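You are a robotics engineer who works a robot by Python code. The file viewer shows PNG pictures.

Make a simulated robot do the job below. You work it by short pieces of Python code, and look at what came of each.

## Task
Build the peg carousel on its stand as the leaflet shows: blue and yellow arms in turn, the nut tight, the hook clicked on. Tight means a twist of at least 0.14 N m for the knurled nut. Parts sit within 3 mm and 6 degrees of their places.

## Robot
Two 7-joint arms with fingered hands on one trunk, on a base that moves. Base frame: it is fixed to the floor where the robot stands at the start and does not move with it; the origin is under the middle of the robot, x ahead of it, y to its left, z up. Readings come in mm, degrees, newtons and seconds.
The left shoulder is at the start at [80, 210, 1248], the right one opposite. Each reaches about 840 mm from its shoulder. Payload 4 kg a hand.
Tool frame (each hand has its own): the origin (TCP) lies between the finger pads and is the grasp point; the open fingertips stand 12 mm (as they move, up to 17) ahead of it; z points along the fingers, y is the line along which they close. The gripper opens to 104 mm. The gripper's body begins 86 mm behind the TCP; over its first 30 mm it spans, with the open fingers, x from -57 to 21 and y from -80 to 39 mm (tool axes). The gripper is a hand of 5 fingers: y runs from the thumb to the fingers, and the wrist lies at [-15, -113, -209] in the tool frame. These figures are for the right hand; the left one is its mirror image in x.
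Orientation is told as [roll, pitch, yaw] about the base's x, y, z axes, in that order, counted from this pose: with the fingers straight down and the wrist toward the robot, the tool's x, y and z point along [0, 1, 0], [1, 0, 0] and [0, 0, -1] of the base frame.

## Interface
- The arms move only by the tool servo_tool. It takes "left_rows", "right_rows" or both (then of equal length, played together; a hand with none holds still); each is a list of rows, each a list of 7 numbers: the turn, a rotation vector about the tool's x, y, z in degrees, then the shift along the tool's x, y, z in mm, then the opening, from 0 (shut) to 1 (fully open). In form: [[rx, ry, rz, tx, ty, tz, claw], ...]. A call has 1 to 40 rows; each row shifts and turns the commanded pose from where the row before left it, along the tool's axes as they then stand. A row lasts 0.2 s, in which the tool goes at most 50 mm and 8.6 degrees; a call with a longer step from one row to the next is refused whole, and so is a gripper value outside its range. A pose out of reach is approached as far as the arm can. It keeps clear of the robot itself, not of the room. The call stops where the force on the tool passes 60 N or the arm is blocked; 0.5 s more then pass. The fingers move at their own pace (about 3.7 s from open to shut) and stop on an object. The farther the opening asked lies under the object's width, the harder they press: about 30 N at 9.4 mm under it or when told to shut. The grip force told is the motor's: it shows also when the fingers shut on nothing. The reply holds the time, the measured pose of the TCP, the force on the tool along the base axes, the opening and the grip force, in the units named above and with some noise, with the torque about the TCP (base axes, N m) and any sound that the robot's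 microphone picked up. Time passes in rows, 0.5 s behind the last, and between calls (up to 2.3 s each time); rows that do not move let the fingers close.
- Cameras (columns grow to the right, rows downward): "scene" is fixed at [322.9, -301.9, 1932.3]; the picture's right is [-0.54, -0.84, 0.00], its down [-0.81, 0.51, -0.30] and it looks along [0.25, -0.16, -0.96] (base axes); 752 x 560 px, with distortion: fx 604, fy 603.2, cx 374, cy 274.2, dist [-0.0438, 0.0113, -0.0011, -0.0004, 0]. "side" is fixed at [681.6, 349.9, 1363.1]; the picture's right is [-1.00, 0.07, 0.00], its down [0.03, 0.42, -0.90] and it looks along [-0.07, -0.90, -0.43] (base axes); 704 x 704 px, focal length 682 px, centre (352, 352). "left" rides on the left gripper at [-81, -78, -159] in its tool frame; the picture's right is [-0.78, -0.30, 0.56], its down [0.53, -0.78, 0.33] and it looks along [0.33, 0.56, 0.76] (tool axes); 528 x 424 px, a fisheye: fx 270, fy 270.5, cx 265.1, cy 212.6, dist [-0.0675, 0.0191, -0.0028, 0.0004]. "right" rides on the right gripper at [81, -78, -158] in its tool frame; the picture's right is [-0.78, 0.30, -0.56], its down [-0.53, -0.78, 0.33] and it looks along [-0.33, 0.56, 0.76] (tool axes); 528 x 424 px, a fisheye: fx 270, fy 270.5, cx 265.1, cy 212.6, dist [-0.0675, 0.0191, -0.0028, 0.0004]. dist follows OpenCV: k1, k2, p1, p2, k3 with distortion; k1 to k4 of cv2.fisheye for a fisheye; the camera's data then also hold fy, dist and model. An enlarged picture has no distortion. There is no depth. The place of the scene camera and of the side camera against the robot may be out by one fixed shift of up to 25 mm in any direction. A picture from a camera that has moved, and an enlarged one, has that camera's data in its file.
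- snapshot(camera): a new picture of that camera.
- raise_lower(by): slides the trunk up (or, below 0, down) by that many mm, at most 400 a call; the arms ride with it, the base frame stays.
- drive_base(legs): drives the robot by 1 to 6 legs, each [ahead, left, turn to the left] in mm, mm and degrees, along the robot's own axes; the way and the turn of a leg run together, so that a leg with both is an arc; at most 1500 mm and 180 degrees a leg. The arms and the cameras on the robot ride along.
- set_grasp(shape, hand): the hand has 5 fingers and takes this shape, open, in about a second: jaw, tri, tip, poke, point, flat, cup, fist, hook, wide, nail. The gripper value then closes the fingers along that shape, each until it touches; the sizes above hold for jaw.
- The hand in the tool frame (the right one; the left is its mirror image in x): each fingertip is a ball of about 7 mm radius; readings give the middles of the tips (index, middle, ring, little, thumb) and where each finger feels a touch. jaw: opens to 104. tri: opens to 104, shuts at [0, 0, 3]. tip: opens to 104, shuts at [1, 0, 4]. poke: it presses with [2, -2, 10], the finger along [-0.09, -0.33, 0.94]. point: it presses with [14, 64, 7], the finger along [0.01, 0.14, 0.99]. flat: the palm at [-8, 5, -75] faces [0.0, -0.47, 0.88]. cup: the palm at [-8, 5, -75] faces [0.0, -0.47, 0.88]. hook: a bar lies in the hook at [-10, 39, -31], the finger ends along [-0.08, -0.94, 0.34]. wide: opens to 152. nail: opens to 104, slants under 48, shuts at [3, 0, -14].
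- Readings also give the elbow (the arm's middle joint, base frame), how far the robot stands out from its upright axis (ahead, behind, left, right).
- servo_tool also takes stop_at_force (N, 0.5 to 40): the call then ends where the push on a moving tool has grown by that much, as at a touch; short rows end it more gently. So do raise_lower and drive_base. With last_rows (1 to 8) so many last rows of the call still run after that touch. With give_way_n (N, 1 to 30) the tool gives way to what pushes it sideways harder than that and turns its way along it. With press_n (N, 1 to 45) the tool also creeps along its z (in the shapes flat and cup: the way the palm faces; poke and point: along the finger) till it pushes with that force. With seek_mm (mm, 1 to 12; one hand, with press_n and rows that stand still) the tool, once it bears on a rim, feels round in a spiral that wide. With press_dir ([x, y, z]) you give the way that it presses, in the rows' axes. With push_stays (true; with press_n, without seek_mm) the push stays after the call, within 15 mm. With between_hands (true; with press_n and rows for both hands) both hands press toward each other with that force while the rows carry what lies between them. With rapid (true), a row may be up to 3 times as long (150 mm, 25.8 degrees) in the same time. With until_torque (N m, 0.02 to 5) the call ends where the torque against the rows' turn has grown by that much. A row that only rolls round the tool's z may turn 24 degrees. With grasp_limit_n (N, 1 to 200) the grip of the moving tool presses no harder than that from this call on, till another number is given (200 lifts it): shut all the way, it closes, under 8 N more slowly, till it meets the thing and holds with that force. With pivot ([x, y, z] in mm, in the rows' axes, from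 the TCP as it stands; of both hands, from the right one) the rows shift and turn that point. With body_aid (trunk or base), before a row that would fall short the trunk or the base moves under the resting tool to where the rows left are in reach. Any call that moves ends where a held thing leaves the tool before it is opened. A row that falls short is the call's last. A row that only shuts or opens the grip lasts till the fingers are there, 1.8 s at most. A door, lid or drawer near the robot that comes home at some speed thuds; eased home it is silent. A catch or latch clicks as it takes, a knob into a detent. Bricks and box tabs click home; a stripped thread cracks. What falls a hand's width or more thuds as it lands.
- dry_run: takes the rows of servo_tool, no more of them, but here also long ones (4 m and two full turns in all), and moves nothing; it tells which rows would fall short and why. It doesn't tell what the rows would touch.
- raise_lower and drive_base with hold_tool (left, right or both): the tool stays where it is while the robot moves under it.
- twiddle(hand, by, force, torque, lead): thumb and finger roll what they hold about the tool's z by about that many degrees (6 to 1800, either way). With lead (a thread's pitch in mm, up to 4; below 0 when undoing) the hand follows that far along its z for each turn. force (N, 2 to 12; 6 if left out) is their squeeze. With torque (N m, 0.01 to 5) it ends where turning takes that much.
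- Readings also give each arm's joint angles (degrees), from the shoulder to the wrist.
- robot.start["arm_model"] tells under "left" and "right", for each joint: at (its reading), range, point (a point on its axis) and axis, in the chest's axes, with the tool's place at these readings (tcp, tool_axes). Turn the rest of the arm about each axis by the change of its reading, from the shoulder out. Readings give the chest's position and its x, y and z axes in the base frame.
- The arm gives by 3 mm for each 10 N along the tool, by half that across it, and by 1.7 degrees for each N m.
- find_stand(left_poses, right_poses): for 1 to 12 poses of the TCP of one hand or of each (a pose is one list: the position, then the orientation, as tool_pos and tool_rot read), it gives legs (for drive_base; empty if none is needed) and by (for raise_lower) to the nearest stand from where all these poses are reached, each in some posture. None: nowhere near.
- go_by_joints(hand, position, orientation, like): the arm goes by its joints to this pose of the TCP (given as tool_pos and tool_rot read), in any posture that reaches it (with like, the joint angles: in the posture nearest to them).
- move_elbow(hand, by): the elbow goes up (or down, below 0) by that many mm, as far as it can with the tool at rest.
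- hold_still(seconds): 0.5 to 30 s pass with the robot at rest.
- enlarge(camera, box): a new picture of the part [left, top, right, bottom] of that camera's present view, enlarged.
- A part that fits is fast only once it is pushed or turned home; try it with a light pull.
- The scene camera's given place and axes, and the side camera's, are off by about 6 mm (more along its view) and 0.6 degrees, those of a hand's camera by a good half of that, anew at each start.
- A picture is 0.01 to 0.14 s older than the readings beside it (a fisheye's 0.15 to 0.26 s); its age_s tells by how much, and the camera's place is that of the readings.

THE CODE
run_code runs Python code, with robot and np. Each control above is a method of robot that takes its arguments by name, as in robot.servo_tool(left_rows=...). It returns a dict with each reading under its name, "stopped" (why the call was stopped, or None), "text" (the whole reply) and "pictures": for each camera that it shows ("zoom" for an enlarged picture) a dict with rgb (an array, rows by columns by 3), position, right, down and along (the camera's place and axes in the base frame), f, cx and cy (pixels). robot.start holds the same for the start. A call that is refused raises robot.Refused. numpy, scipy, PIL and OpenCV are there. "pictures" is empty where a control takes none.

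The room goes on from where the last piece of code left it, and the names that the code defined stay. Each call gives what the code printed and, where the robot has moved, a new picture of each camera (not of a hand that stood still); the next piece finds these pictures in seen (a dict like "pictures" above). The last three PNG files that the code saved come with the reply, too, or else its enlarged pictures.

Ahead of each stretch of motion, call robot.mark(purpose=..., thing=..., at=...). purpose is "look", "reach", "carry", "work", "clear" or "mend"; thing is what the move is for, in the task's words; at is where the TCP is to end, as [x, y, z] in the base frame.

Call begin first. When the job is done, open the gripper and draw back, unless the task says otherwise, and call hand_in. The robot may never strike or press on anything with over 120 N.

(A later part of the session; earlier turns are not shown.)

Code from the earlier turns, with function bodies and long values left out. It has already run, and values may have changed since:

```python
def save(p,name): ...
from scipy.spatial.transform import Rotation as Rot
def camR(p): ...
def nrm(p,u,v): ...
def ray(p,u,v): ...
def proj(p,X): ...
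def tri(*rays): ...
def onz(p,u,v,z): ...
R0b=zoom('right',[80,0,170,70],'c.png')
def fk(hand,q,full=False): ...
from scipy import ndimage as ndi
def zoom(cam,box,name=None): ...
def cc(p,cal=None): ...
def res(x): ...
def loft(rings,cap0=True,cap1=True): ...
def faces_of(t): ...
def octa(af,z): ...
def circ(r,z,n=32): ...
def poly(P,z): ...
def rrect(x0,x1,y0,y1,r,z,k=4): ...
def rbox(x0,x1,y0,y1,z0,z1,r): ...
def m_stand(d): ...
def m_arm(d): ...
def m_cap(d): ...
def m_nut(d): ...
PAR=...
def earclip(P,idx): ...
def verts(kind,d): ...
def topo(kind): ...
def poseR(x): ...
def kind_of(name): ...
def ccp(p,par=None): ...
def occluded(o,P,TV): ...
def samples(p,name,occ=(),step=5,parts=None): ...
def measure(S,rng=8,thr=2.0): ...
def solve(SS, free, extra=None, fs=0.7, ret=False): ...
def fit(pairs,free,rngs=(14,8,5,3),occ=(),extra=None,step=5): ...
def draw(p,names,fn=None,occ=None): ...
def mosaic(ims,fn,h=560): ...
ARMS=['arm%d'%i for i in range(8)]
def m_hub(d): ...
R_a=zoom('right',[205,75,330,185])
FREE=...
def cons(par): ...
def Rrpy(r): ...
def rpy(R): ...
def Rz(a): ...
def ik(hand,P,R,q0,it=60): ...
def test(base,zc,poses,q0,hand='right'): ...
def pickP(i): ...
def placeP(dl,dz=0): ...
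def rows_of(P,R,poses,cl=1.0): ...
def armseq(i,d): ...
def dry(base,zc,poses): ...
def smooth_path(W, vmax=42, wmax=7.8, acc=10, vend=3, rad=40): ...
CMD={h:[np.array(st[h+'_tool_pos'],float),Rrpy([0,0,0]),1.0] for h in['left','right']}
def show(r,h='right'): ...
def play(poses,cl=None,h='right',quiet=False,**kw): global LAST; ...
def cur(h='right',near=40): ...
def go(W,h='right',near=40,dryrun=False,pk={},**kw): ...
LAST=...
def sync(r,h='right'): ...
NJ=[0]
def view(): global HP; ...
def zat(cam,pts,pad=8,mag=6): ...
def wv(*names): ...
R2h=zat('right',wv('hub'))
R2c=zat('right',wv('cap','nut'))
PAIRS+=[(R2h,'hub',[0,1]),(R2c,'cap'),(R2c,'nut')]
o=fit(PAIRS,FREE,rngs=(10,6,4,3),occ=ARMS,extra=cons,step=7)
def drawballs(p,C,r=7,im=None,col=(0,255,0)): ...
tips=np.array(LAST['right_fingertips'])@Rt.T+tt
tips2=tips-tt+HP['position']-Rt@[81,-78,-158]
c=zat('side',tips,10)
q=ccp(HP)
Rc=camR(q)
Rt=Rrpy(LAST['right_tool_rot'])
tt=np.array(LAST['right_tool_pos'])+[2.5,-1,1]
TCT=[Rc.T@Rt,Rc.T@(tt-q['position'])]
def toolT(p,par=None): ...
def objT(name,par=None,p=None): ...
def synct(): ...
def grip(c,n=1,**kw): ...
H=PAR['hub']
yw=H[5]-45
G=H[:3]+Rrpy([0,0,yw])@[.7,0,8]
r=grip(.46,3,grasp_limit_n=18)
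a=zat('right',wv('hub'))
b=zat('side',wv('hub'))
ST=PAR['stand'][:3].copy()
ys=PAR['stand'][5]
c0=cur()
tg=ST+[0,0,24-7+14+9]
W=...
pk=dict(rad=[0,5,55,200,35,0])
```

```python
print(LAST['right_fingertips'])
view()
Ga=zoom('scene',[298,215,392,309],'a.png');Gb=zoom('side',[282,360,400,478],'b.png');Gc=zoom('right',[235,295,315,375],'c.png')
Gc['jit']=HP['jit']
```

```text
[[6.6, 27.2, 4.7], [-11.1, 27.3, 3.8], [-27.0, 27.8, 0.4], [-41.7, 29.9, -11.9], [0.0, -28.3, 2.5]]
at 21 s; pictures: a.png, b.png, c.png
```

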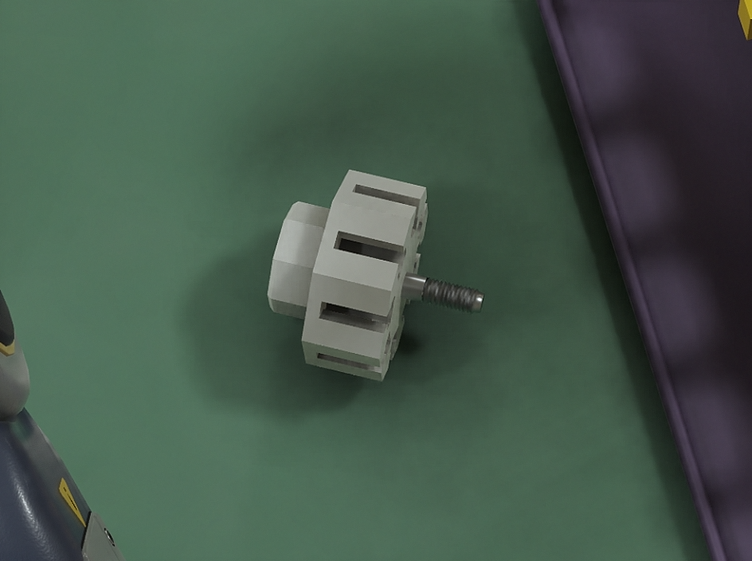

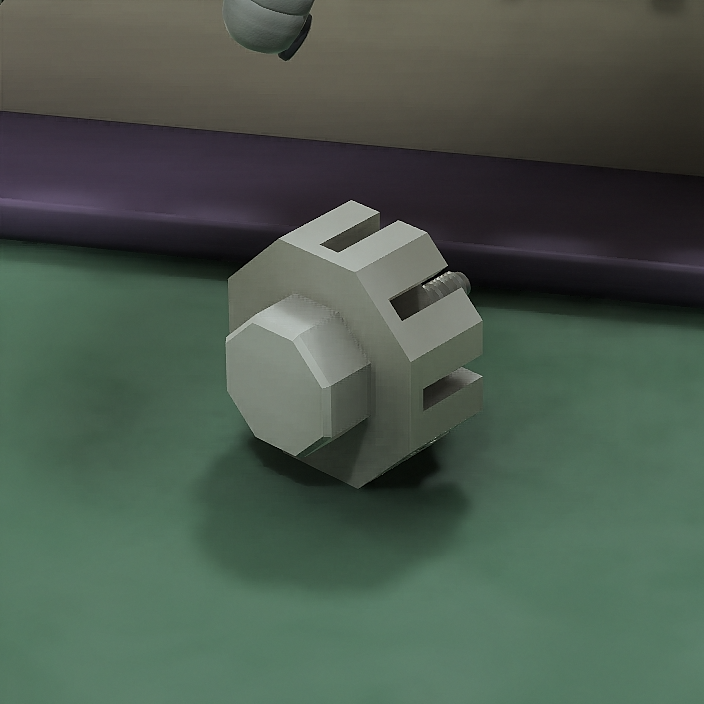

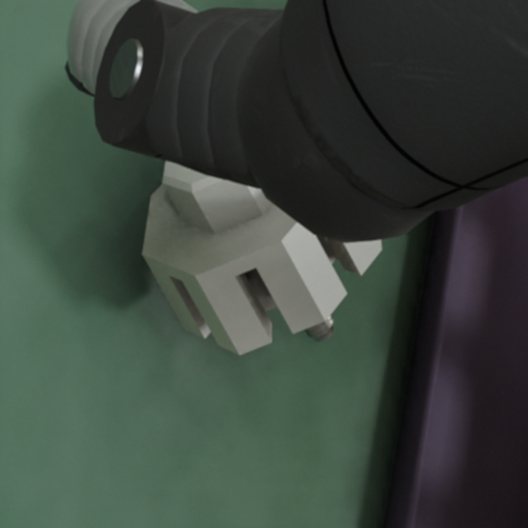

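```python
def topose(R,t):
    yaw=np.degrees(np.arctan2(R[1,0]-R[0,1],R[0,0]+R[1,1]));v=Rot.from_matrix(Rz(-yaw)@R).as_rotvec(degrees=True);return np.r_[t,v[0],v[1],yaw]
zt=PAR['stand'][2]-94.3
b0=onz(ccp(Ga),482,301,zt+28);b1=onz(ccp(Ga),407,286,zt+28);print(b0,b1)
d=b0-b1;yw=np.degrees(np.arctan2(d[1],d[0]));PAR['hub_f']=np.r_[b0-Rz(yw)@[24.6,0,0],0,90,yw]
print(fit([(Ga,'hub_f'),(Gb,'hub_f')],{'hub_f':(None,[3]*6),'d_hub':(None,[0,0,0,0,0,0,1,1,0,0])}),PAR['hub_f'],PAR['d_hub'],zt)
a1=zoom('scene',[375,112,485,205]);a2=zoom('scene',[400,185,515,290]);a3=zoom('side',[228,285,345,375]);a4=zoom('side',[325,290,440,375])
for n in ARMS: PAR[n+'_c']=PAR[n].copy()
fit([(p,n+'_c') for n in ARMS for p in(a1,a2,a4)],{n+'_c':(None,[3,3,0,0,0,3]) for n in ARMS},rngs=(8,4,3))
for n in ARMS: print(PAR[n+'_c']-PAR[n])
R3s=zat('right',wv('stand'));PAIRS+=[(R3s,'stand')];FREE[HP['jit']]=FREE['j1']
print(fit([(R3s,'stand')],{HP['jit']:FREE['j1']}),PAR[HP['jit']]);synct()
mosaic([draw(Ga,['hub_f']),draw(Gb,['hub_f'])],'a.png')
robot.mark(purpose='mend',thing='hub, fallen on the table',at=PAR['hub_f'][:3].tolist())
r=robot.set_grasp(shape='tri',hand='right');LAST=r;CMD['right'][2]=1.0;show(r);print(r['right_fingertips'])
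```

```text
[ 606.81 -494.56  893.16] [ 622.92 -477.88  893.16]
({'hub_f': array([0.04, 0.05, 0.05, 0.14, 0.09, 0.13]), 'd_hub': array([0. , 0. , 0. , 0. , 0. , 0. , 0.1, 0.1, 0. , 0. ])}, [('scene', 'hub_f', 472, 0.18), ('side', 'hub_f', 464, 0.16)]) [ 624.69 -477.86  889.78    0.03   89.82 -136.1 ] [56.1  16.78 21.73  9.65  5.69 24.04 32.06 14.94  3.89 24.54] 865.1618707503642
[-0.02  0.05  0.    0.    0.    0.01]
[-0.02  0.03  0.    0.    0.    0.01]
[-0.02  0.04  0.    0.    0.    0.02]
[-0.01  0.    0.    0.    0.   -0.  ]
[-0.01  0.02  0.    0.    0.    0.01]
[ 0.    0.03  0.    0.    0.   -0.  ]
[ 0.   -0.01  0.    0.    0.   -0.  ]
[ 0.02 -0.02  0.    0.    0.   -0.02]
({'j5': array([0.61, 0.43, 0.59, 0.09, 0.08, 0.09])}, [('right', 'stand', 256, 0.6)]) [ 0.52 -0.35 -0.7   0.02 -0.05  0.04]
true tool [ 682.33 -341.7  1043.55] [ -0.13  -0.25 -18.05] minus reading [ 1.63 -1.1   1.85]
t 22.4 stop: None pos [680.4, -340.4, 1041.5] rot [-0.3, -0.2, -17.8] F [0.0, 0.4, 1.0] T [0.01, -0.01, -0.01] w 98.2 ff 0.0
   cmd [ 682.33 -341.7  1043.55] [ -0.13  -0.25 -18.05] q [55.8, -9.5, -56.7, 121.1, -20.0, -79.9, 16.5] elbow [304.5, -316.3, 1103.5]
[[8.6, 56.6, 2.9], [-9.4, 57.9, 5.0], [-25.1, -7.8, -53.0], [-36.7, -8.8, -55.5], [-0.2, -59.4, 2.9]]
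at 22 s; pictures: scene, right, side, a.png
```

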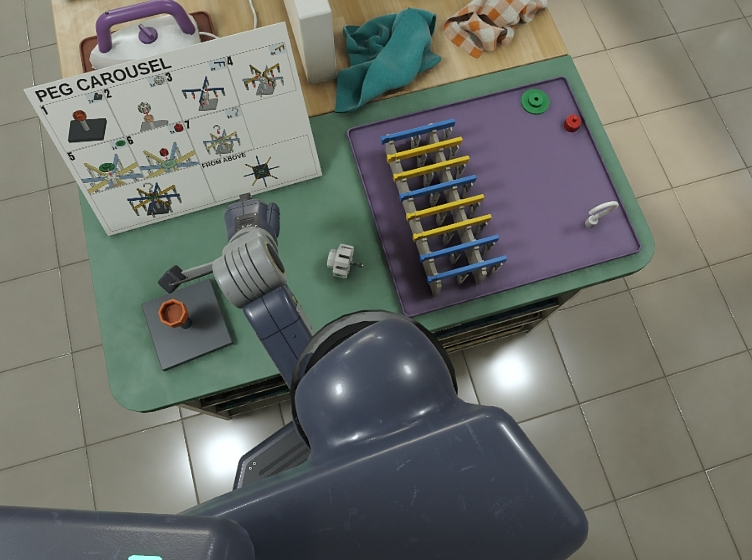

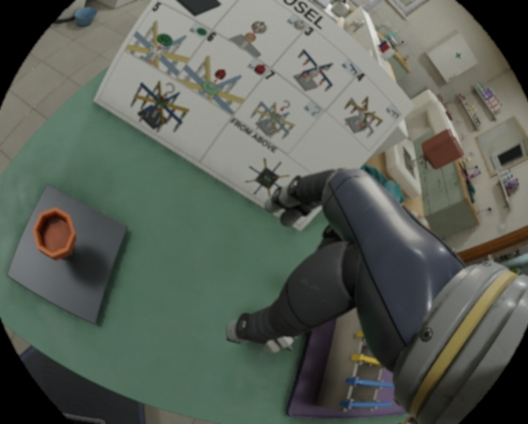

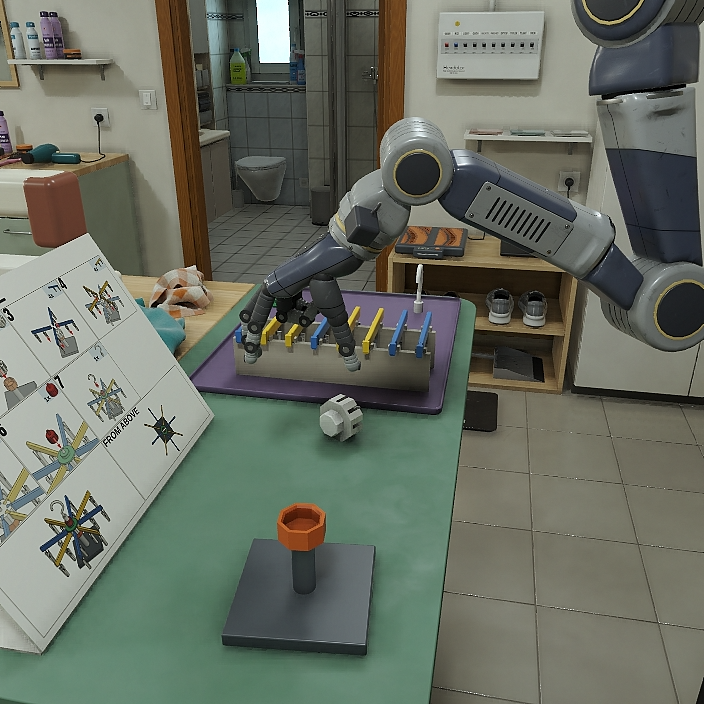

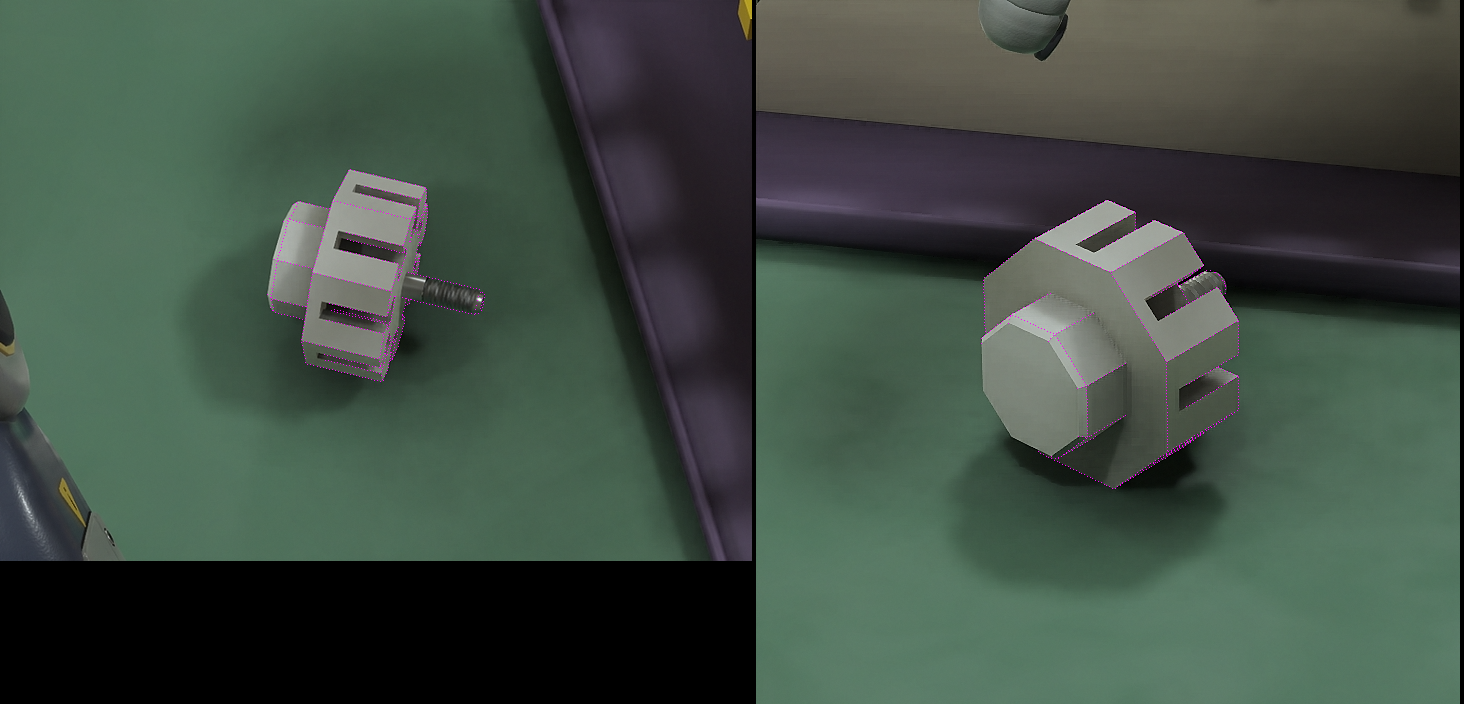

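```python
Hf=PAR['hub_f'];C=Hf[:3]+poseR(Hf)@[0,0,-12];yp=Hf[5]+90;Rp=Rrpy([45,0,yp]);G=C-Rp@[-.3,.3,3.8];print(G,yp)
W=[np.r_[G+[8,8,85],45,0,yp,.76],np.r_[G+[0,0,38],45,0,yp,.74]]
for y2 in (ys+45,ys+90):
    tg=ST+[0,0,40]
    go(W+[np.r_[G,45,0,yp,.7],np.r_[G+[0,0,60],45,0,yp,.5],np.r_[700,-330,1000,0,0,(yp+y2)/2,.5],np.r_[tg+[0,0,20],-45,0,y2,.5],np.r_[tg-[0,0,25],-45,0,y2,.5]],dryrun=True,pk=dict(vmax=80,wmax=15,acc=40))
if go(W,dryrun=True):
    robot.mark(purpose='mend',thing='hub, fallen on the table',at=G.tolist())
    r=go(W);print(r['right_fingertips']);view()
    R4=zat('right',wv('hub_f'));R4s=zat('right',wv('stand'))
    JP=(np.zeros(6),[1]*3+[.07]*3)
    print(fit([(R4,'hub_f'),(R4s,'stand')],{HP['jit']:JP}),PAR[HP['jit']]);synct()
    R_,t_=toolT(HP);tips=np.array(r['right_fingertips'])@R_.T+t_
    c=zat('side',np.r_[tips,wv('hub_f')],10);a=zat('right',tips[[0,1,4]],15)
    mosaic([draw(R4,['hub_f']),drawballs(a,tips),drawballs(c,tips)],'a.png')
```

```text
[ 631.34 -471.04  892.64] -46.09640294315744
16 rows: every row is in reach
18 rows: every row is in reach
13 rows: every row is in reach
t 26.1 stop: None pos [629.5, -470.6, 930.8] rot [45.0, -0.1, -46.0] F [-0.4, 0.5, 0.5] T [-0.05, 0.0, 0.01] w 80.1 ff 0.1
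   cmd [ 631.34 -471.04  930.64] [ 45.    0.  -46.1] q [73.4, -21.8, -5.6, 96.6, 56.6, -58.0, -28.1] elbow [308.3, -237.5, 1125.8]
    right joints allow a turn about the tool's z of : [170.0, -160.0]
[[8.6, 45.6, 3.5], [-9.4, 45.5, 4.4], [-25.0, -7.3, -54.5], [-36.0, -8.2, -60.5], [0.0, -45.9, 2.7]]
({'j6': array([0.12, 0.16, 0.13, 0.04, 0.03, 0.01])}, [('right', 'hub_f', 646, 0.26), ('right', 'stand', 445, 0.25)]) [-1.07 -1.2  -0.57  0.05  0.05  0.05]
true tool [ 631.79 -471.57  932.26] [ 44.86  -0.24 -46.02] minus reading [ 2.29 -0.97  1.46]
at 26 s; pictures: scene, right, side, a.png
```

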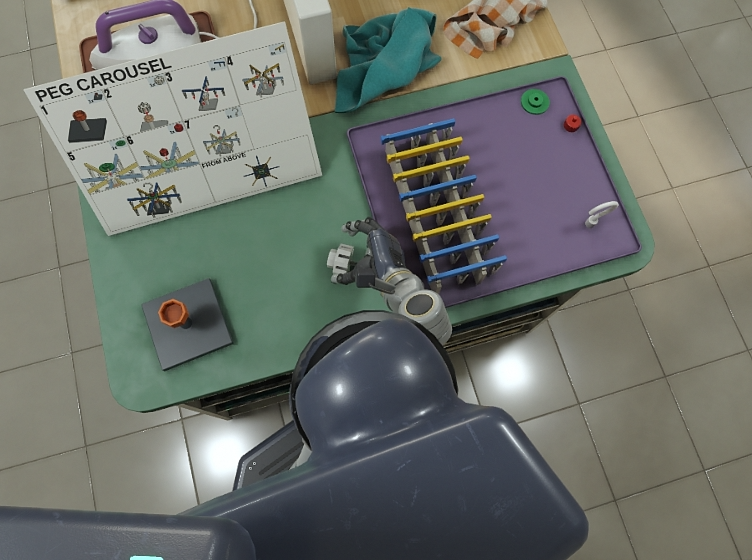

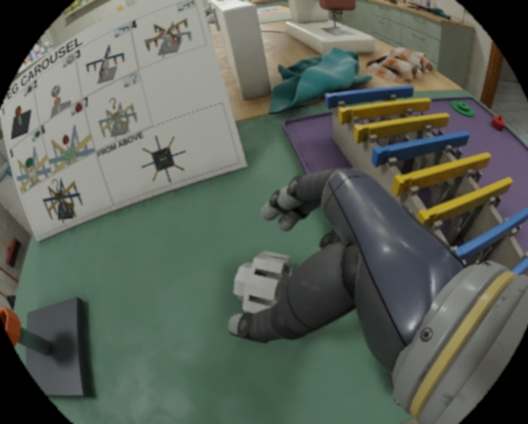

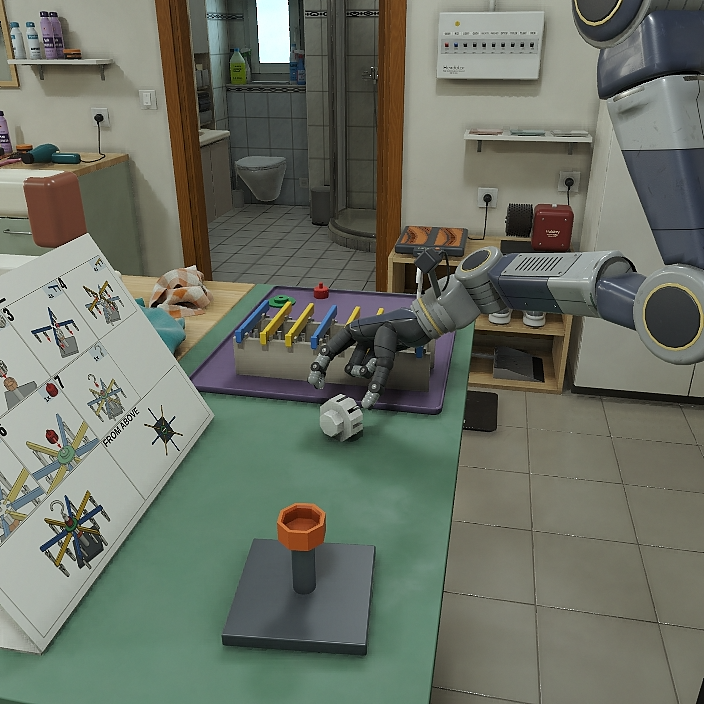

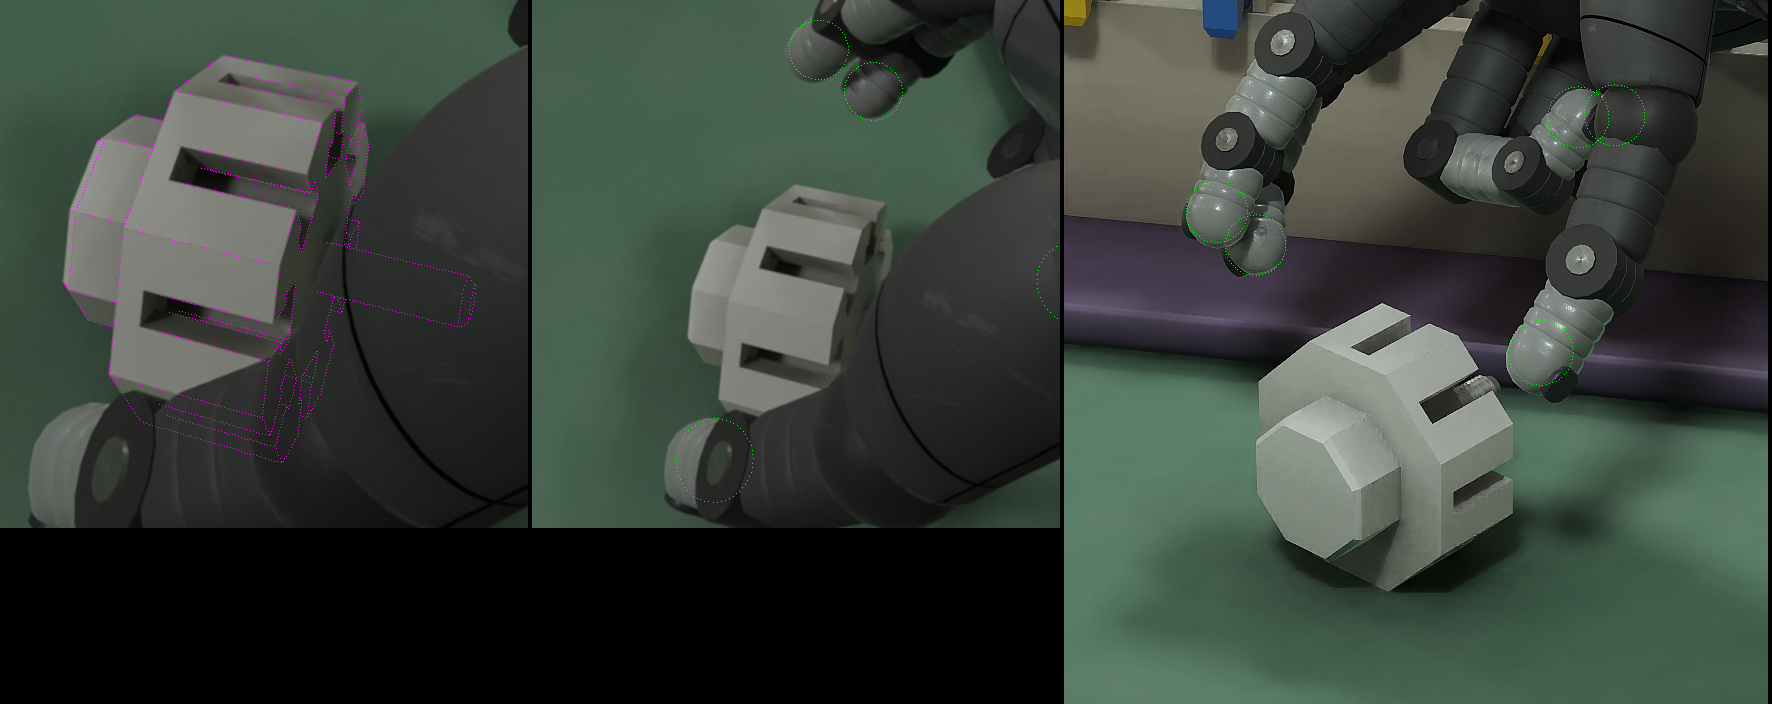

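```python
PAIRS+=[(R4,'hub_f'),(R4s,'stand'),(Ga,'hub_f'),(Gb,'hub_f')];FREE['j6']=JP;FREE['hub_f']=(None,[3,3,3,1,1,3])
TCT[1]=TCT[1]+TCT[0]@[0,0,.5];synct()
r=go([np.r_[G,45,0,yp,.66]])
r=grip(.3,6,grasp_limit_n=12);print(r['right_fingertips'],r.get('right_touch'))
def hubnow(name,src,cams_=('side','scene'),parts=[0,1,2]):
    PAR[name]=np.array(src,float);view();ps=[zat(c,wv(name)) for c in cams_+('right',)]
    o=fit([(p,name,parts) for p in ps],{name:(None,[3]*6),HP['jit']:JP});R_,t_=toolT(HP)
    print(o[1],PAR[name]);rel=(R_.T@poseR(PAR[name]),R_.T@(PAR[name][:3]-t_));print('in hand',rel[1],Rot.from_matrix(rel[0]).as_rotvec(degrees=True),'centre',rel[1]+rel[0]@[0,0,-12]);return ps,rel
ps,rel=hubnow('hub_1',Hf)
c0=cur();r=go([c0+[0,0,10,0,0,0,0]]);print(r['right_fingertips'])
ps,rel=hubnow('hub_2',PAR['hub_1']+[0,0,10,0,0,0])
r=robot.hold_still(seconds=2);LAST=r;show(r);print(r['right_fingertips'])
ps,rel=hubnow('hub_3',PAR['hub_2'])
mosaic([draw(p,['hub_3']) for p in ps],'a.png')
```

```text
true tool [ 632.05 -471.33  931.9 ] [ 44.86  -0.24 -46.02] minus reading [ 2.55 -0.73  1.1 ]
t 27.3 stop: None pos [629.6, -470.6, 888.7] rot [44.9, 0.3, -45.9] F [0.8, 0.0, -1.0] T [0.03, 0.01, 0.0] w 67.5 ff 0.1
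   cmd [ 631.34 -471.04  892.64] [ 45.    0.  -46.1] q [73.0, -19.8, -5.3, 87.7, 60.4, -54.5, -34.7] elbow [310.8, -246.0, 1118.8]
    right joints allow a turn about the tool's z of : [180.0, -150.0]
t 29.4 stop: None pos [629.4, -470.5, 888.7] rot [44.8, 0.4, -46.0] F [-0.5, 0.3, -0.4] T [0.01, -0.01, -0.02] w 49.7 ff 12.1
   cmd [ 631.34 -471.04  892.64] [ 45.    0.  -46.1] q [73.1, -19.8, -5.4, 87.7, 60.4, -54.4, -34.6] elbow [309.5, -244.1, 1121.6]
    right_mean force : [0.08, -0.08, 0.05]
    right_touch : [[9.2, 27.0, 3.3], [-9.4, 27.3, 3.8], None, None, [0.6, -28.8, 2.9]]
    right joints allow a turn about the tool's z of : [180.0, -150.0]
[[9.9, 31.7, 3.7], [-8.4, 32.4, 3.2], [-24.5, -6.4, -65.3], [-36.9, -6.0, -70.3], [0.3, -33.0, 3.6]] [[9.2, 27.0, 3.3], [-9.4, 27.3, 3.8], None, None, [0.6, -28.8, 2.9]]
[('side', 'hub_1', 430, 0.15), ('scene', 'hub_1', 426, 0.15), ('right', 'hub_1', 444, 0.86)] [ 623.32 -476.16  889.15   -0.03   90.06 -136.81]
in hand [-6.89  0.71 -5.52] [   0.08 -134.84    1.15] centre [1.62 0.88 2.95]
t 30.3 stop: None pos [627.7, -470.1, 899.8] rot [44.8, 0.3, -45.9] F [-0.5, 0.2, -1.3] T [0.0, 0.01, 0.01] w 49.7 ff 12.0
   cmd [ 631.34 -471.04  902.64] [ 45.    0.  -46.1] q [72.8, -20.4, -5.1, 90.1, 59.3, -55.4, -32.8] elbow [309.0, -239.1, 1123.5]
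    right_touch : [[9.4, 26.5, 3.7], [-9.0, 26.9, 5.0], None, None, [-0.2, -28.7, 2.5]]
    right joints allow a turn about the tool's z of : [180.0, -150.0]
[[9.9, 31.7, 3.7], [-8.4, 32.4, 3.2], [-25.4, -4.0, -65.1], [-36.9, -5.4, -69.8], [0.0, -33.2, 2.7]]
[('side', 'hub_2', 434, 0.11), ('scene', 'hub_2', 438, 0.14), ('right', 'hub_2', 451, 0.85)] [ 622.44 -476.15  898.88   -0.14   89.95 -136.83]
in hand [-6.89  0.73 -5.53] [  -0.03 -134.92    1.  ] centre [1.61 0.88 2.95]
t 32.3 stop: None pos [627.6, -470.4, 899.8] rot [44.9, 0.4, -46.0] F [0.4, -0.2, -1.3] T [-0.03, -0.03, -0.01] w 49.7 ff 11.8
   cmd [ 631.34 -471.04  902.64] [ 45.    0.  -46.1] q [72.8, -20.4, -5.1, 90.2, 59.2, -55.3, -32.6] elbow [309.0, -239.1, 1123.5]
    right_mean force : [-0.05, -0.05, -0.31]
    right_touch : [[8.8, 26.9, 3.5], [-9.4, 27.1, 3.9], None, None, [-0.8, -29.2, 3.0]]
[[9.9, 31.7, 3.7], [-8.4, 32.4, 3.2], [-25.4, -4.0, -65.1], [-36.9, -5.4, -69.8], [0.0, -33.2, 2.7]]
[('side', 'hub_3', 434, 0.14), ('scene', 'hub_3', 435, 0.13), ('right', 'hub_3', 811, 0.16)] [ 623.02 -476.16  899.71   -0.17   90.01 -136.87]
in hand [-6.83 -1.88 -5.65] [   0.1  -134.89    0.96] centre [ 1.67 -1.73  2.82]
at 32 s; pictures: scene, right, side, a.png
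```

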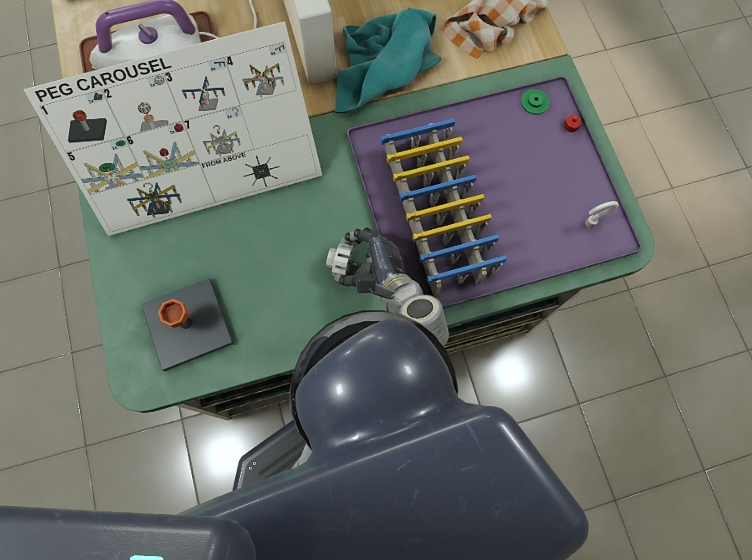

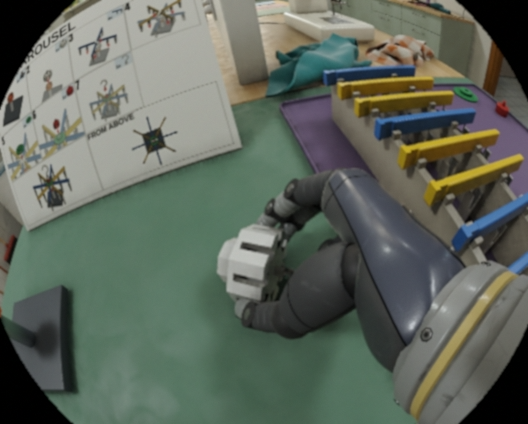

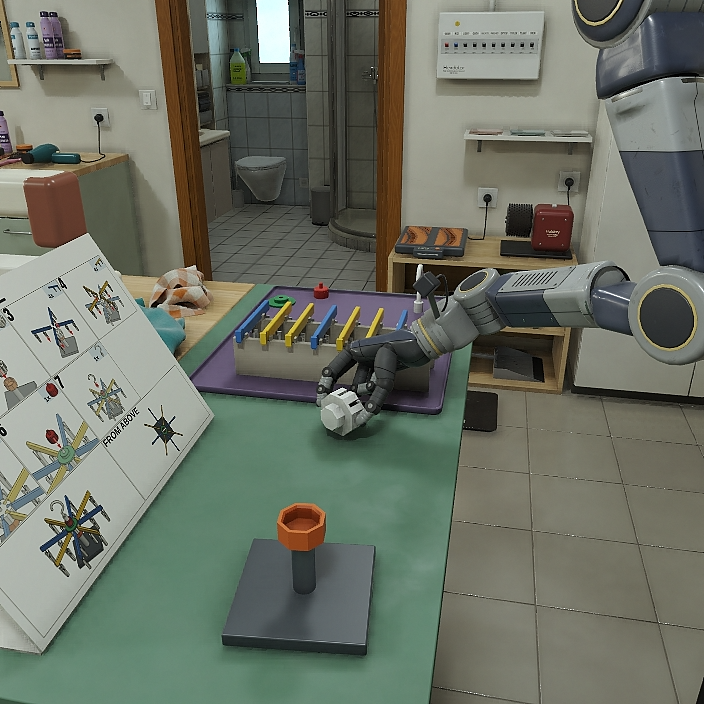

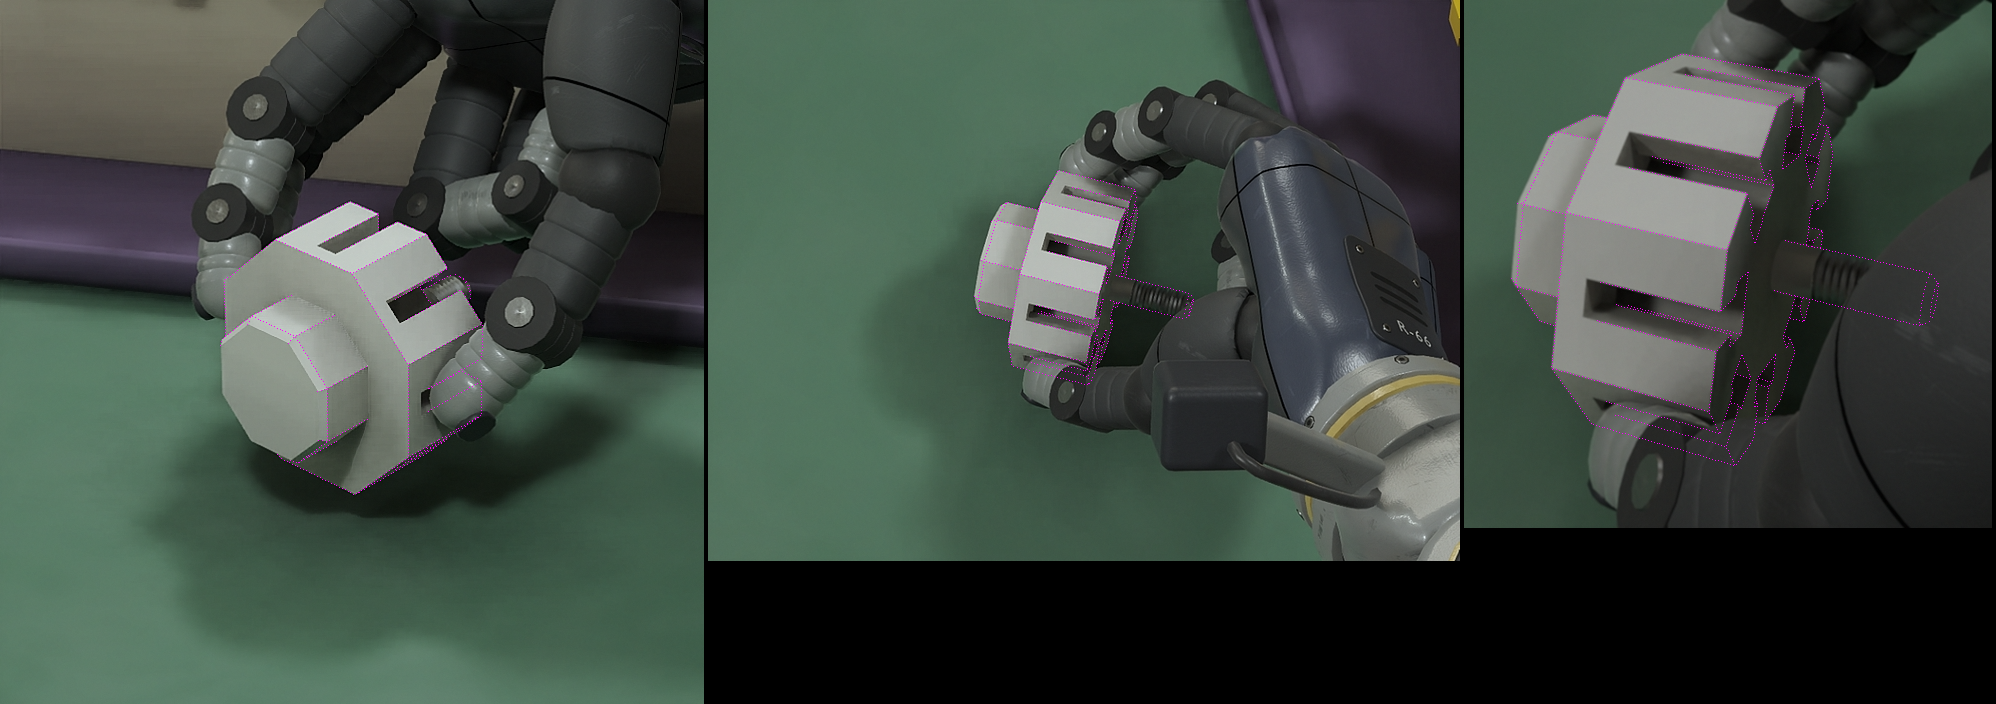

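```python
def tool_for(pose,rel):
    R=poseR(pose)@rel[0].T;return pose[:3]-R@rel[1],R
def wp(pose,rel,claw,near=40):
    t,R=tool_for(np.array(pose,float),rel);e=rpy(R);e[2]=(e[2]-near+180)%360-180+near;return np.r_[t,e,claw]
best=min(range(8),key=lambda k:abs(wp(np.r_[ST,0,0,ys+45*k],rel,0)[5]-80))
HT=np.r_[ST+[0,0,25],0,0,ys+45*best];w1=wp(HT+[0,0,20,0,0,0],rel,.3);print(best,w1)
c0=cur()
W=[np.r_[c0[:3]+[20,30,45],38,0,-35,.3],np.r_[700,-330,1005,0,0,20,.3],w1+[0,0,30,0,0,0,0],w1]
pk=dict(rad=[0,60,200,28,0],vmax=34,wmax=6.5,acc=7)
def score(S):
    p=S['p']
    if 'gm' not in p:
        sm=ndi.gaussian_filter(p['rgb'].astype(np.float32),(1.6,1.6,0));gy,gx=np.gradient(sm,axis=(0,1));p['gm']=(gx,gy)
    return p['gm']
def coarse(p,names,R=40,occ=(),parts=None):
    Ss=[samples(p,n,occ,5,parts) for n in names];U=np.concatenate([s['U'] for s in Ss]);N=np.concatenate([s['n'] for s in Ss])
    if len(U)<5: return np.zeros(2),0
    gx,gy=score(Ss[0]);h,w=gx.shape[:2];d=np.arange(-R,R+1,2);DX,DY=np.meshgrid(d,d)
    X=np.clip((U[:,0,None]+DX.ravel()).astype(int),0,w-1);Y=np.clip((U[:,1,None]+DY.ravel()).astype(int),0,h-1)
    a=gx[Y,X];b=gy[Y,X];gn=np.linalg.norm(a*N[:,0,None,None]+b*N[:,1,None,None],axis=2);gt=np.linalg.norm(-a*N[:,1,None,None]+b*N[:,0,None,None],axis=2)
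    v=np.maximum(gn-2*gt,0);s_=(v/(v+3)).mean(0);k=s_.argmax();return np.array([DX.ravel()[k],DY.ravel()[k]],float),float(s_[k])
def align_cam(p,names,R=40,occ=(),parts=None):
    d,s_=coarse(p,names,R,occ,parts);q=ccp(p);X=np.mean([PAR[n][:3] for n in names],0);z=(X-q['position'])@q['along']
    PAR[p['jit']]=PAR[p['jit']]+np.r_[-d*z/p['f'],0,0,0,0];return d,round(s_,2)
def align_obj(ps,name,R=30,occ=(),parts=None,smin=.3):
    A=np.eye(3)*.02;b=np.zeros(3);out=[];X=PAR[name][:3]
    for p in ps:
        d,s_=coarse(p,[name],R,occ,parts);out.append((p['cam'],d.tolist(),round(s_,2)))
        if s_<smin: continue
        q=ccp(p);o,v=ray(q,*(proj(q,X)[0]+d));M=np.eye(3)-np.outer(v,v);A+=M;b+=M@(o-X)
    PAR[name]=PAR[name]+np.r_[np.linalg.solve(A,b),0,0,0];return out
if go(W,dryrun=True,pk=pk):
    robot.mark(purpose='carry',thing='hub',at=wp(HT,rel,0)[:3].tolist())
    r=go(W,pk=pk);print(r['right_fingertips'])
```

```text
0 [ 686.42 -172.23  995.61  -45.11    0.72   80.24    0.3 ]
30 rows: every row is in reach
t 38.5 stop: None pos [684.3, -171.7, 994.0] rot [-44.6, 0.3, 80.3] F [0.2, 0.6, -1.0] T [0.0, -0.01, 0.02] w 48.9 ff 11.6
   cmd [ 686.42 -172.23  995.61] [-45.11   0.72  80.24] q [19.4, -19.5, -32.6, 109.2, 17.0, -42.8, -93.0] elbow [239.4, -334.9, 1121.6]
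    right_touch : [[7.9, 26.8, 4.1], [-7.5, 26.1, 5.2], None, None, [0.3, -28.6, 3.3]]
    right joints allow a turn about the tool's z of : [70.0, -240.0]
[[7.6, 31.3, 3.4], [-8.8, 30.6, 3.5], [-24.5, -4.6, -66.2], [-36.7, -4.4, -71.3], [0.0, -33.2, 2.7]]
at 39 s; pictures: scene, right, side
```

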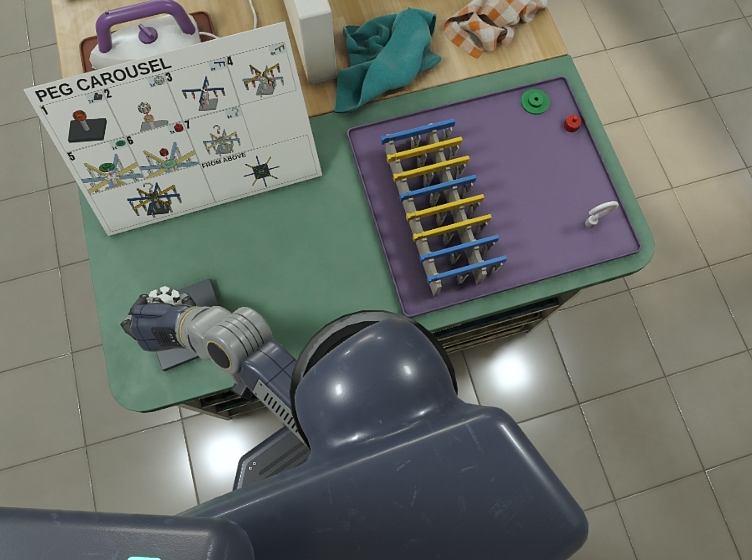

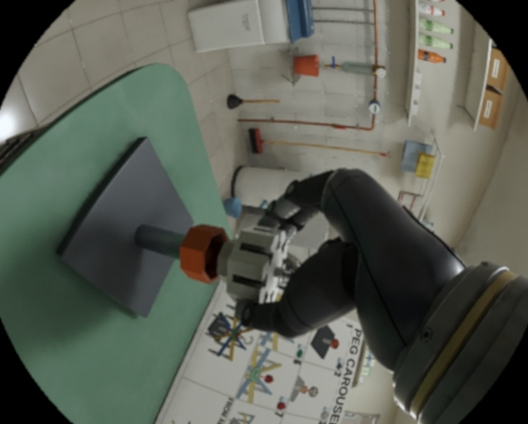

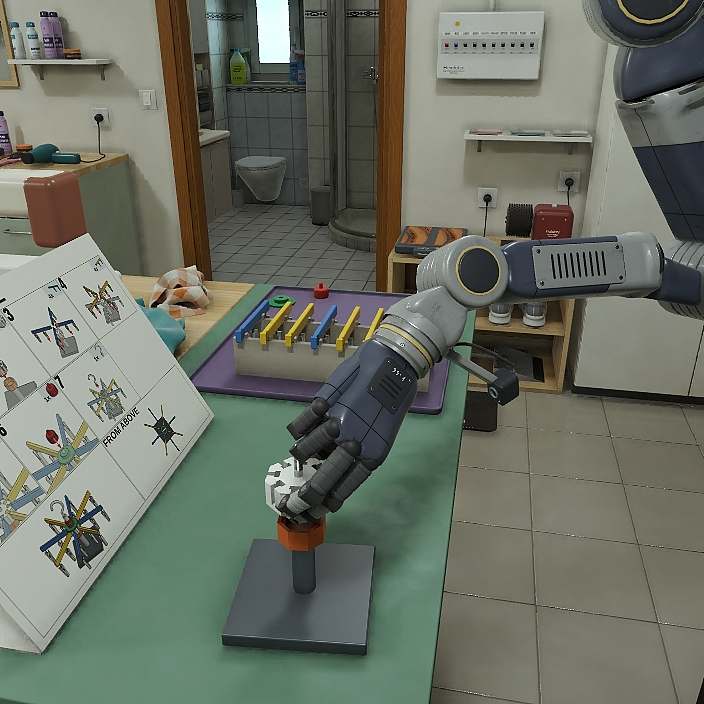

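```python
view();R5s=zat('right',wv('stand'));print(align_cam(R5s,['stand']))
print(fit([(R5s,'stand')],{HP['jit']:JP},rngs=(6,4,3)),PAR[HP['jit']]);synct()
R1_,t1_=toolT(HP);PAR['hub_a']=topose(R1_@rel[0],R1_@rel[1]+t1_);print(PAR['hub_a'])
pts=np.r_[wv('hub_a'),wv('stand')[:40]]
Ha=zat('right',pts);Hb=zat('side',pts);Hc=zat('scene',pts)
print(align_obj([Ha,Hb,Hc],'hub_a',occ=['stand'],smin=.15))
o=fit([(Ha,'hub_a',[0,1,2]),(Ha,'stand'),(R5s,'stand'),(Hb,'hub_a'),(Hc,'hub_a')],{'hub_a':(None,[3]*6),HP['jit']:JP},occ=['hub_a','stand'],rngs=(10,6,4,3,3));print(o)
print(PAR['hub_a'],PAR['hub_a']-HT,PAR[HP['jit']])
mosaic([draw(p,['hub_a','stand']) for p in (Ha,Hb,Hc)],'a.png')
```

```text
(array([ -8., -12.]), 0.4)
({'j10': array([0.25, 0.25, 0.32, 0.06, 0.06, 0.05])}, [('right', 'stand', 357, 0.33)]) [ 3.55  4.49 -0.59 -0.07  0.03 -0.09]
true tool [ 686.95 -172.54  997.8 ] [-44.88   0.46  80.25] minus reading [ 2.65 -0.84  3.8 ]
[ 687.49 -174.46 1006.65    0.26    0.23   -9.53]
[('right', [0.0, 4.0], 0.45), ('side', [-2.0, 4.0], 0.34), ('scene', [4.0, 0.0], 0.27)]
({'hub_a': array([0.02, 0.03, 0.03, 0.05, 0.06, 0.05]), 'j10': array([0.18, 0.18, 0.15, 0.05, 0.05, 0.04])}, [('right', 'hub_a', 572, 0.22), ('right', 'stand', 218, 1.06), ('right', 'stand', 297, 0.83), ('side', 'hub_a', 656, 0.22), ('scene', 'hub_a', 313, 0.31)])
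[ 687.71 -175.17 1005.47    0.83   -0.05   -9.52] [ 0.79 -1.06 21.01  0.83 -0.05  0.02] [ 2.52  4.41 -0.21 -0.06  0.03 -0.06]
at 39 s; pictures: a.png
```

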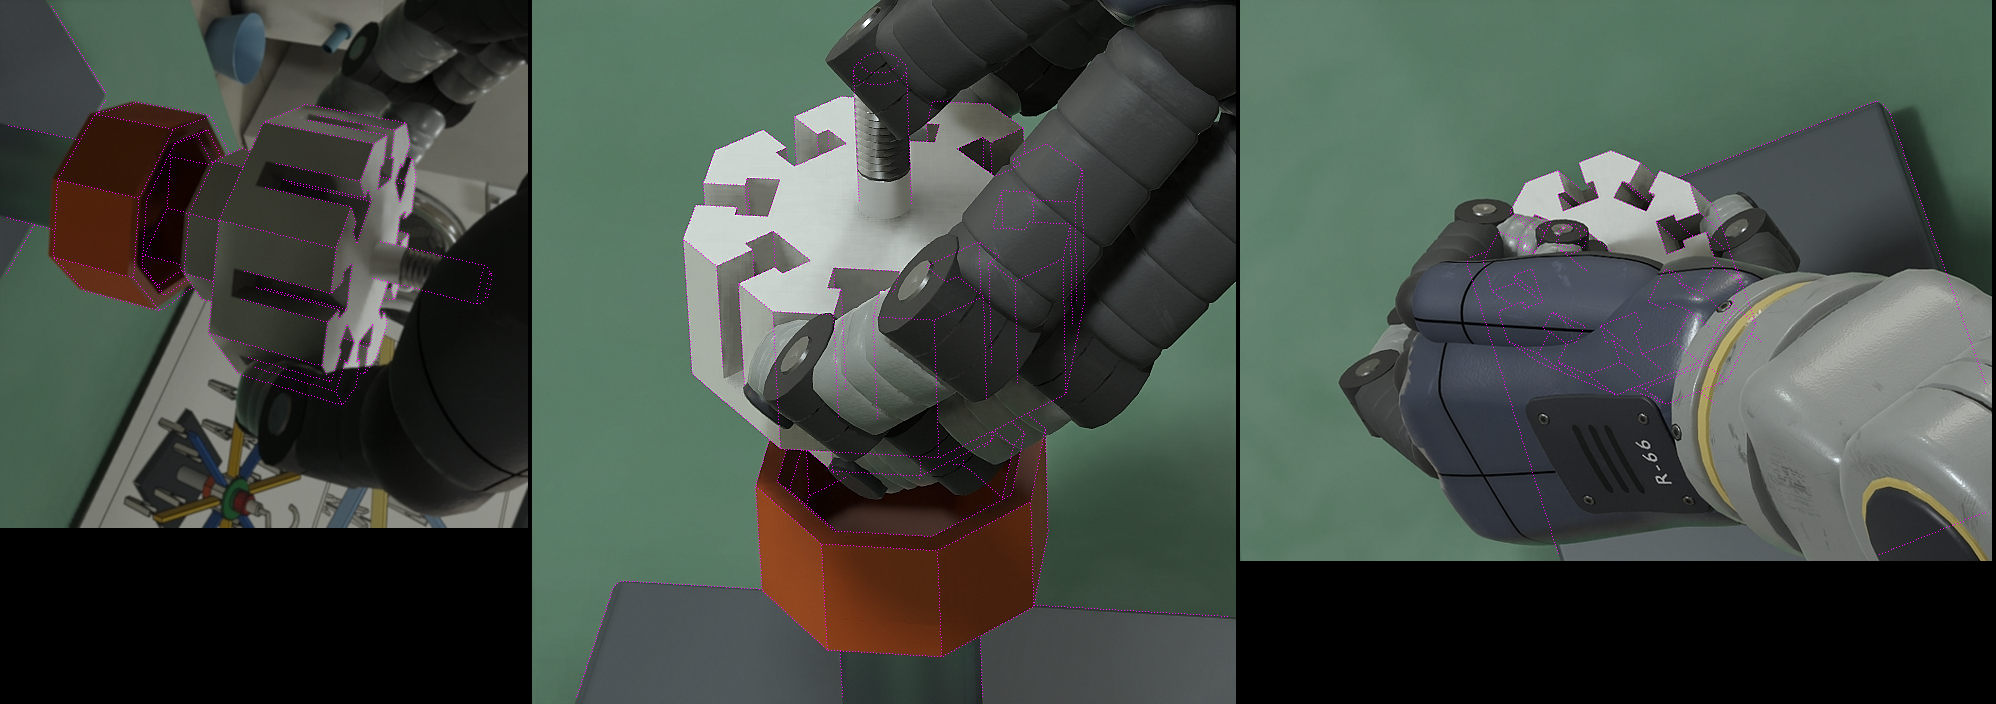

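```python
def corr(cur_pose,tgt_pose,claw=None,near=40):
    # tool waypoint that takes the held thing from its measured pose to the target
    D=poseR(tgt_pose)@poseR(cur_pose).T;P,R,c=CMD['right'];e=rpy(D@R);e[2]=(e[2]-near+180)%360-180+near
    return np.r_[np.array(tgt_pose[:3])+D@(P-cur_pose[:3]),e,c if claw is None else claw]
synct()
robot.mark(purpose='carry',thing='hub',at=corr(PAR['hub_a'],HT)[:3].tolist())
r=go([corr(PAR['hub_a'],HT+[0,0,16,0,0,0]),corr(PAR['hub_a'],HT+[0,0,-2,0,0,0])],pk=dict(vmax=3,wmax=1,acc=3,vend=1.5,rad=1),stop_at_force=5)
print(r['right_fingertips'])
OFF=np.array([2.5,-.9,2.])
def view():
    global HP
    HP=dict(robot.snapshot(camera='right')['pictures']['right']);HP['cam']='right'
    NJ[0]+=1;j=HP['jit']='j%d'%NJ[0];PAR[j]=np.zeros(6);HP['tool']=(Rrpy(LAST['right_tool_rot']),np.array(LAST['right_tool_pos'],float))
    R_,t_=toolT(HP);PAR[j][:3]=camR(HP).T@(HP['tool'][1]+OFF-t_);HP['jp']=(PAR[j].copy(),[1.5]*3+[.12]*3);return HP
view();PAR['hub_s']=HT.copy();pts=np.r_[wv('hub_s'),wv('stand')[:40]]
Ha=zat('right',pts);Hb=zat('side',pts);Hc=zat('scene',pts)
print(align_cam(Ha,['stand']),align_obj([Ha,Hb,Hc],'hub_s',occ=['stand'],smin=.15))
o=fit([(Ha,'hub_s',[0,1,2]),(Ha,'stand'),(Hb,'hub_s'),(Hc,'hub_s')],{'hub_s':(None,[3]*6),HP['jit']:HP['jp']},occ=['hub_s','stand'],rngs=(8,5,3,3));print(o[1])
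print(PAR['hub_s'],PAR['hub_s']-HT,PAR[HP['jit']])
mosaic([draw(p,['hub_s','stand']) for p in (Ha,Hb)],'a.png')
```

```text
true tool [ 687.   -172.55  996.68] [-44.86   0.43  80.25] minus reading [ 2.7  -0.85  2.68]
t 40.7 stop: None pos [682.8, -170.8, 972.1] rot [-45.2, 1.2, 80.4] F [0.7, -1.7, 3.4] T [0.06, 0.0, 0.03] w 48.9 ff 11.9
   cmd [ 686.19 -171.61  973.63] [-44.81   1.26  80.24] q [20.5, -20.1, -33.3, 105.6, 17.5, -39.2, -95.5] elbow [236.8, -334.8, 1121.7]
    right_touch : [[8.2, 26.1, 3.9], [-8.3, 25.8, 4.6], None, None, [-0.4, -29.7, 2.9]]
    right joints allow a turn about the tool's z of : [90.0, -240.0]
[[7.6, 31.3, 3.4], [-8.5, 31.2, 3.8], [-24.5, -4.6, -66.2], [-36.7, -4.4, -71.3], [0.0, -33.2, 2.7]]
(array([-4.,  0.]), 0.26) [('right', [-4.0, -2.0], 0.48), ('side', [0.0, 4.0], 0.37), ('scene', [-2.0, 0.0], 0.29)]
[('right', 'hub_s', 674, 0.22), ('right', 'stand', 184, 0.19), ('side', 'hub_s', 618, 0.19), ('scene', 'hub_s', 318, 0.26)]
[ 686.96 -173.77  983.93   -0.08   -0.01   -9.12] [ 0.03  0.34 -0.53 -0.08 -0.01  0.42] [ 1.63  4.43  1.33  0.04 -0.26 -0.07]
at 41 s; pictures: scene, right, side, a.png
```

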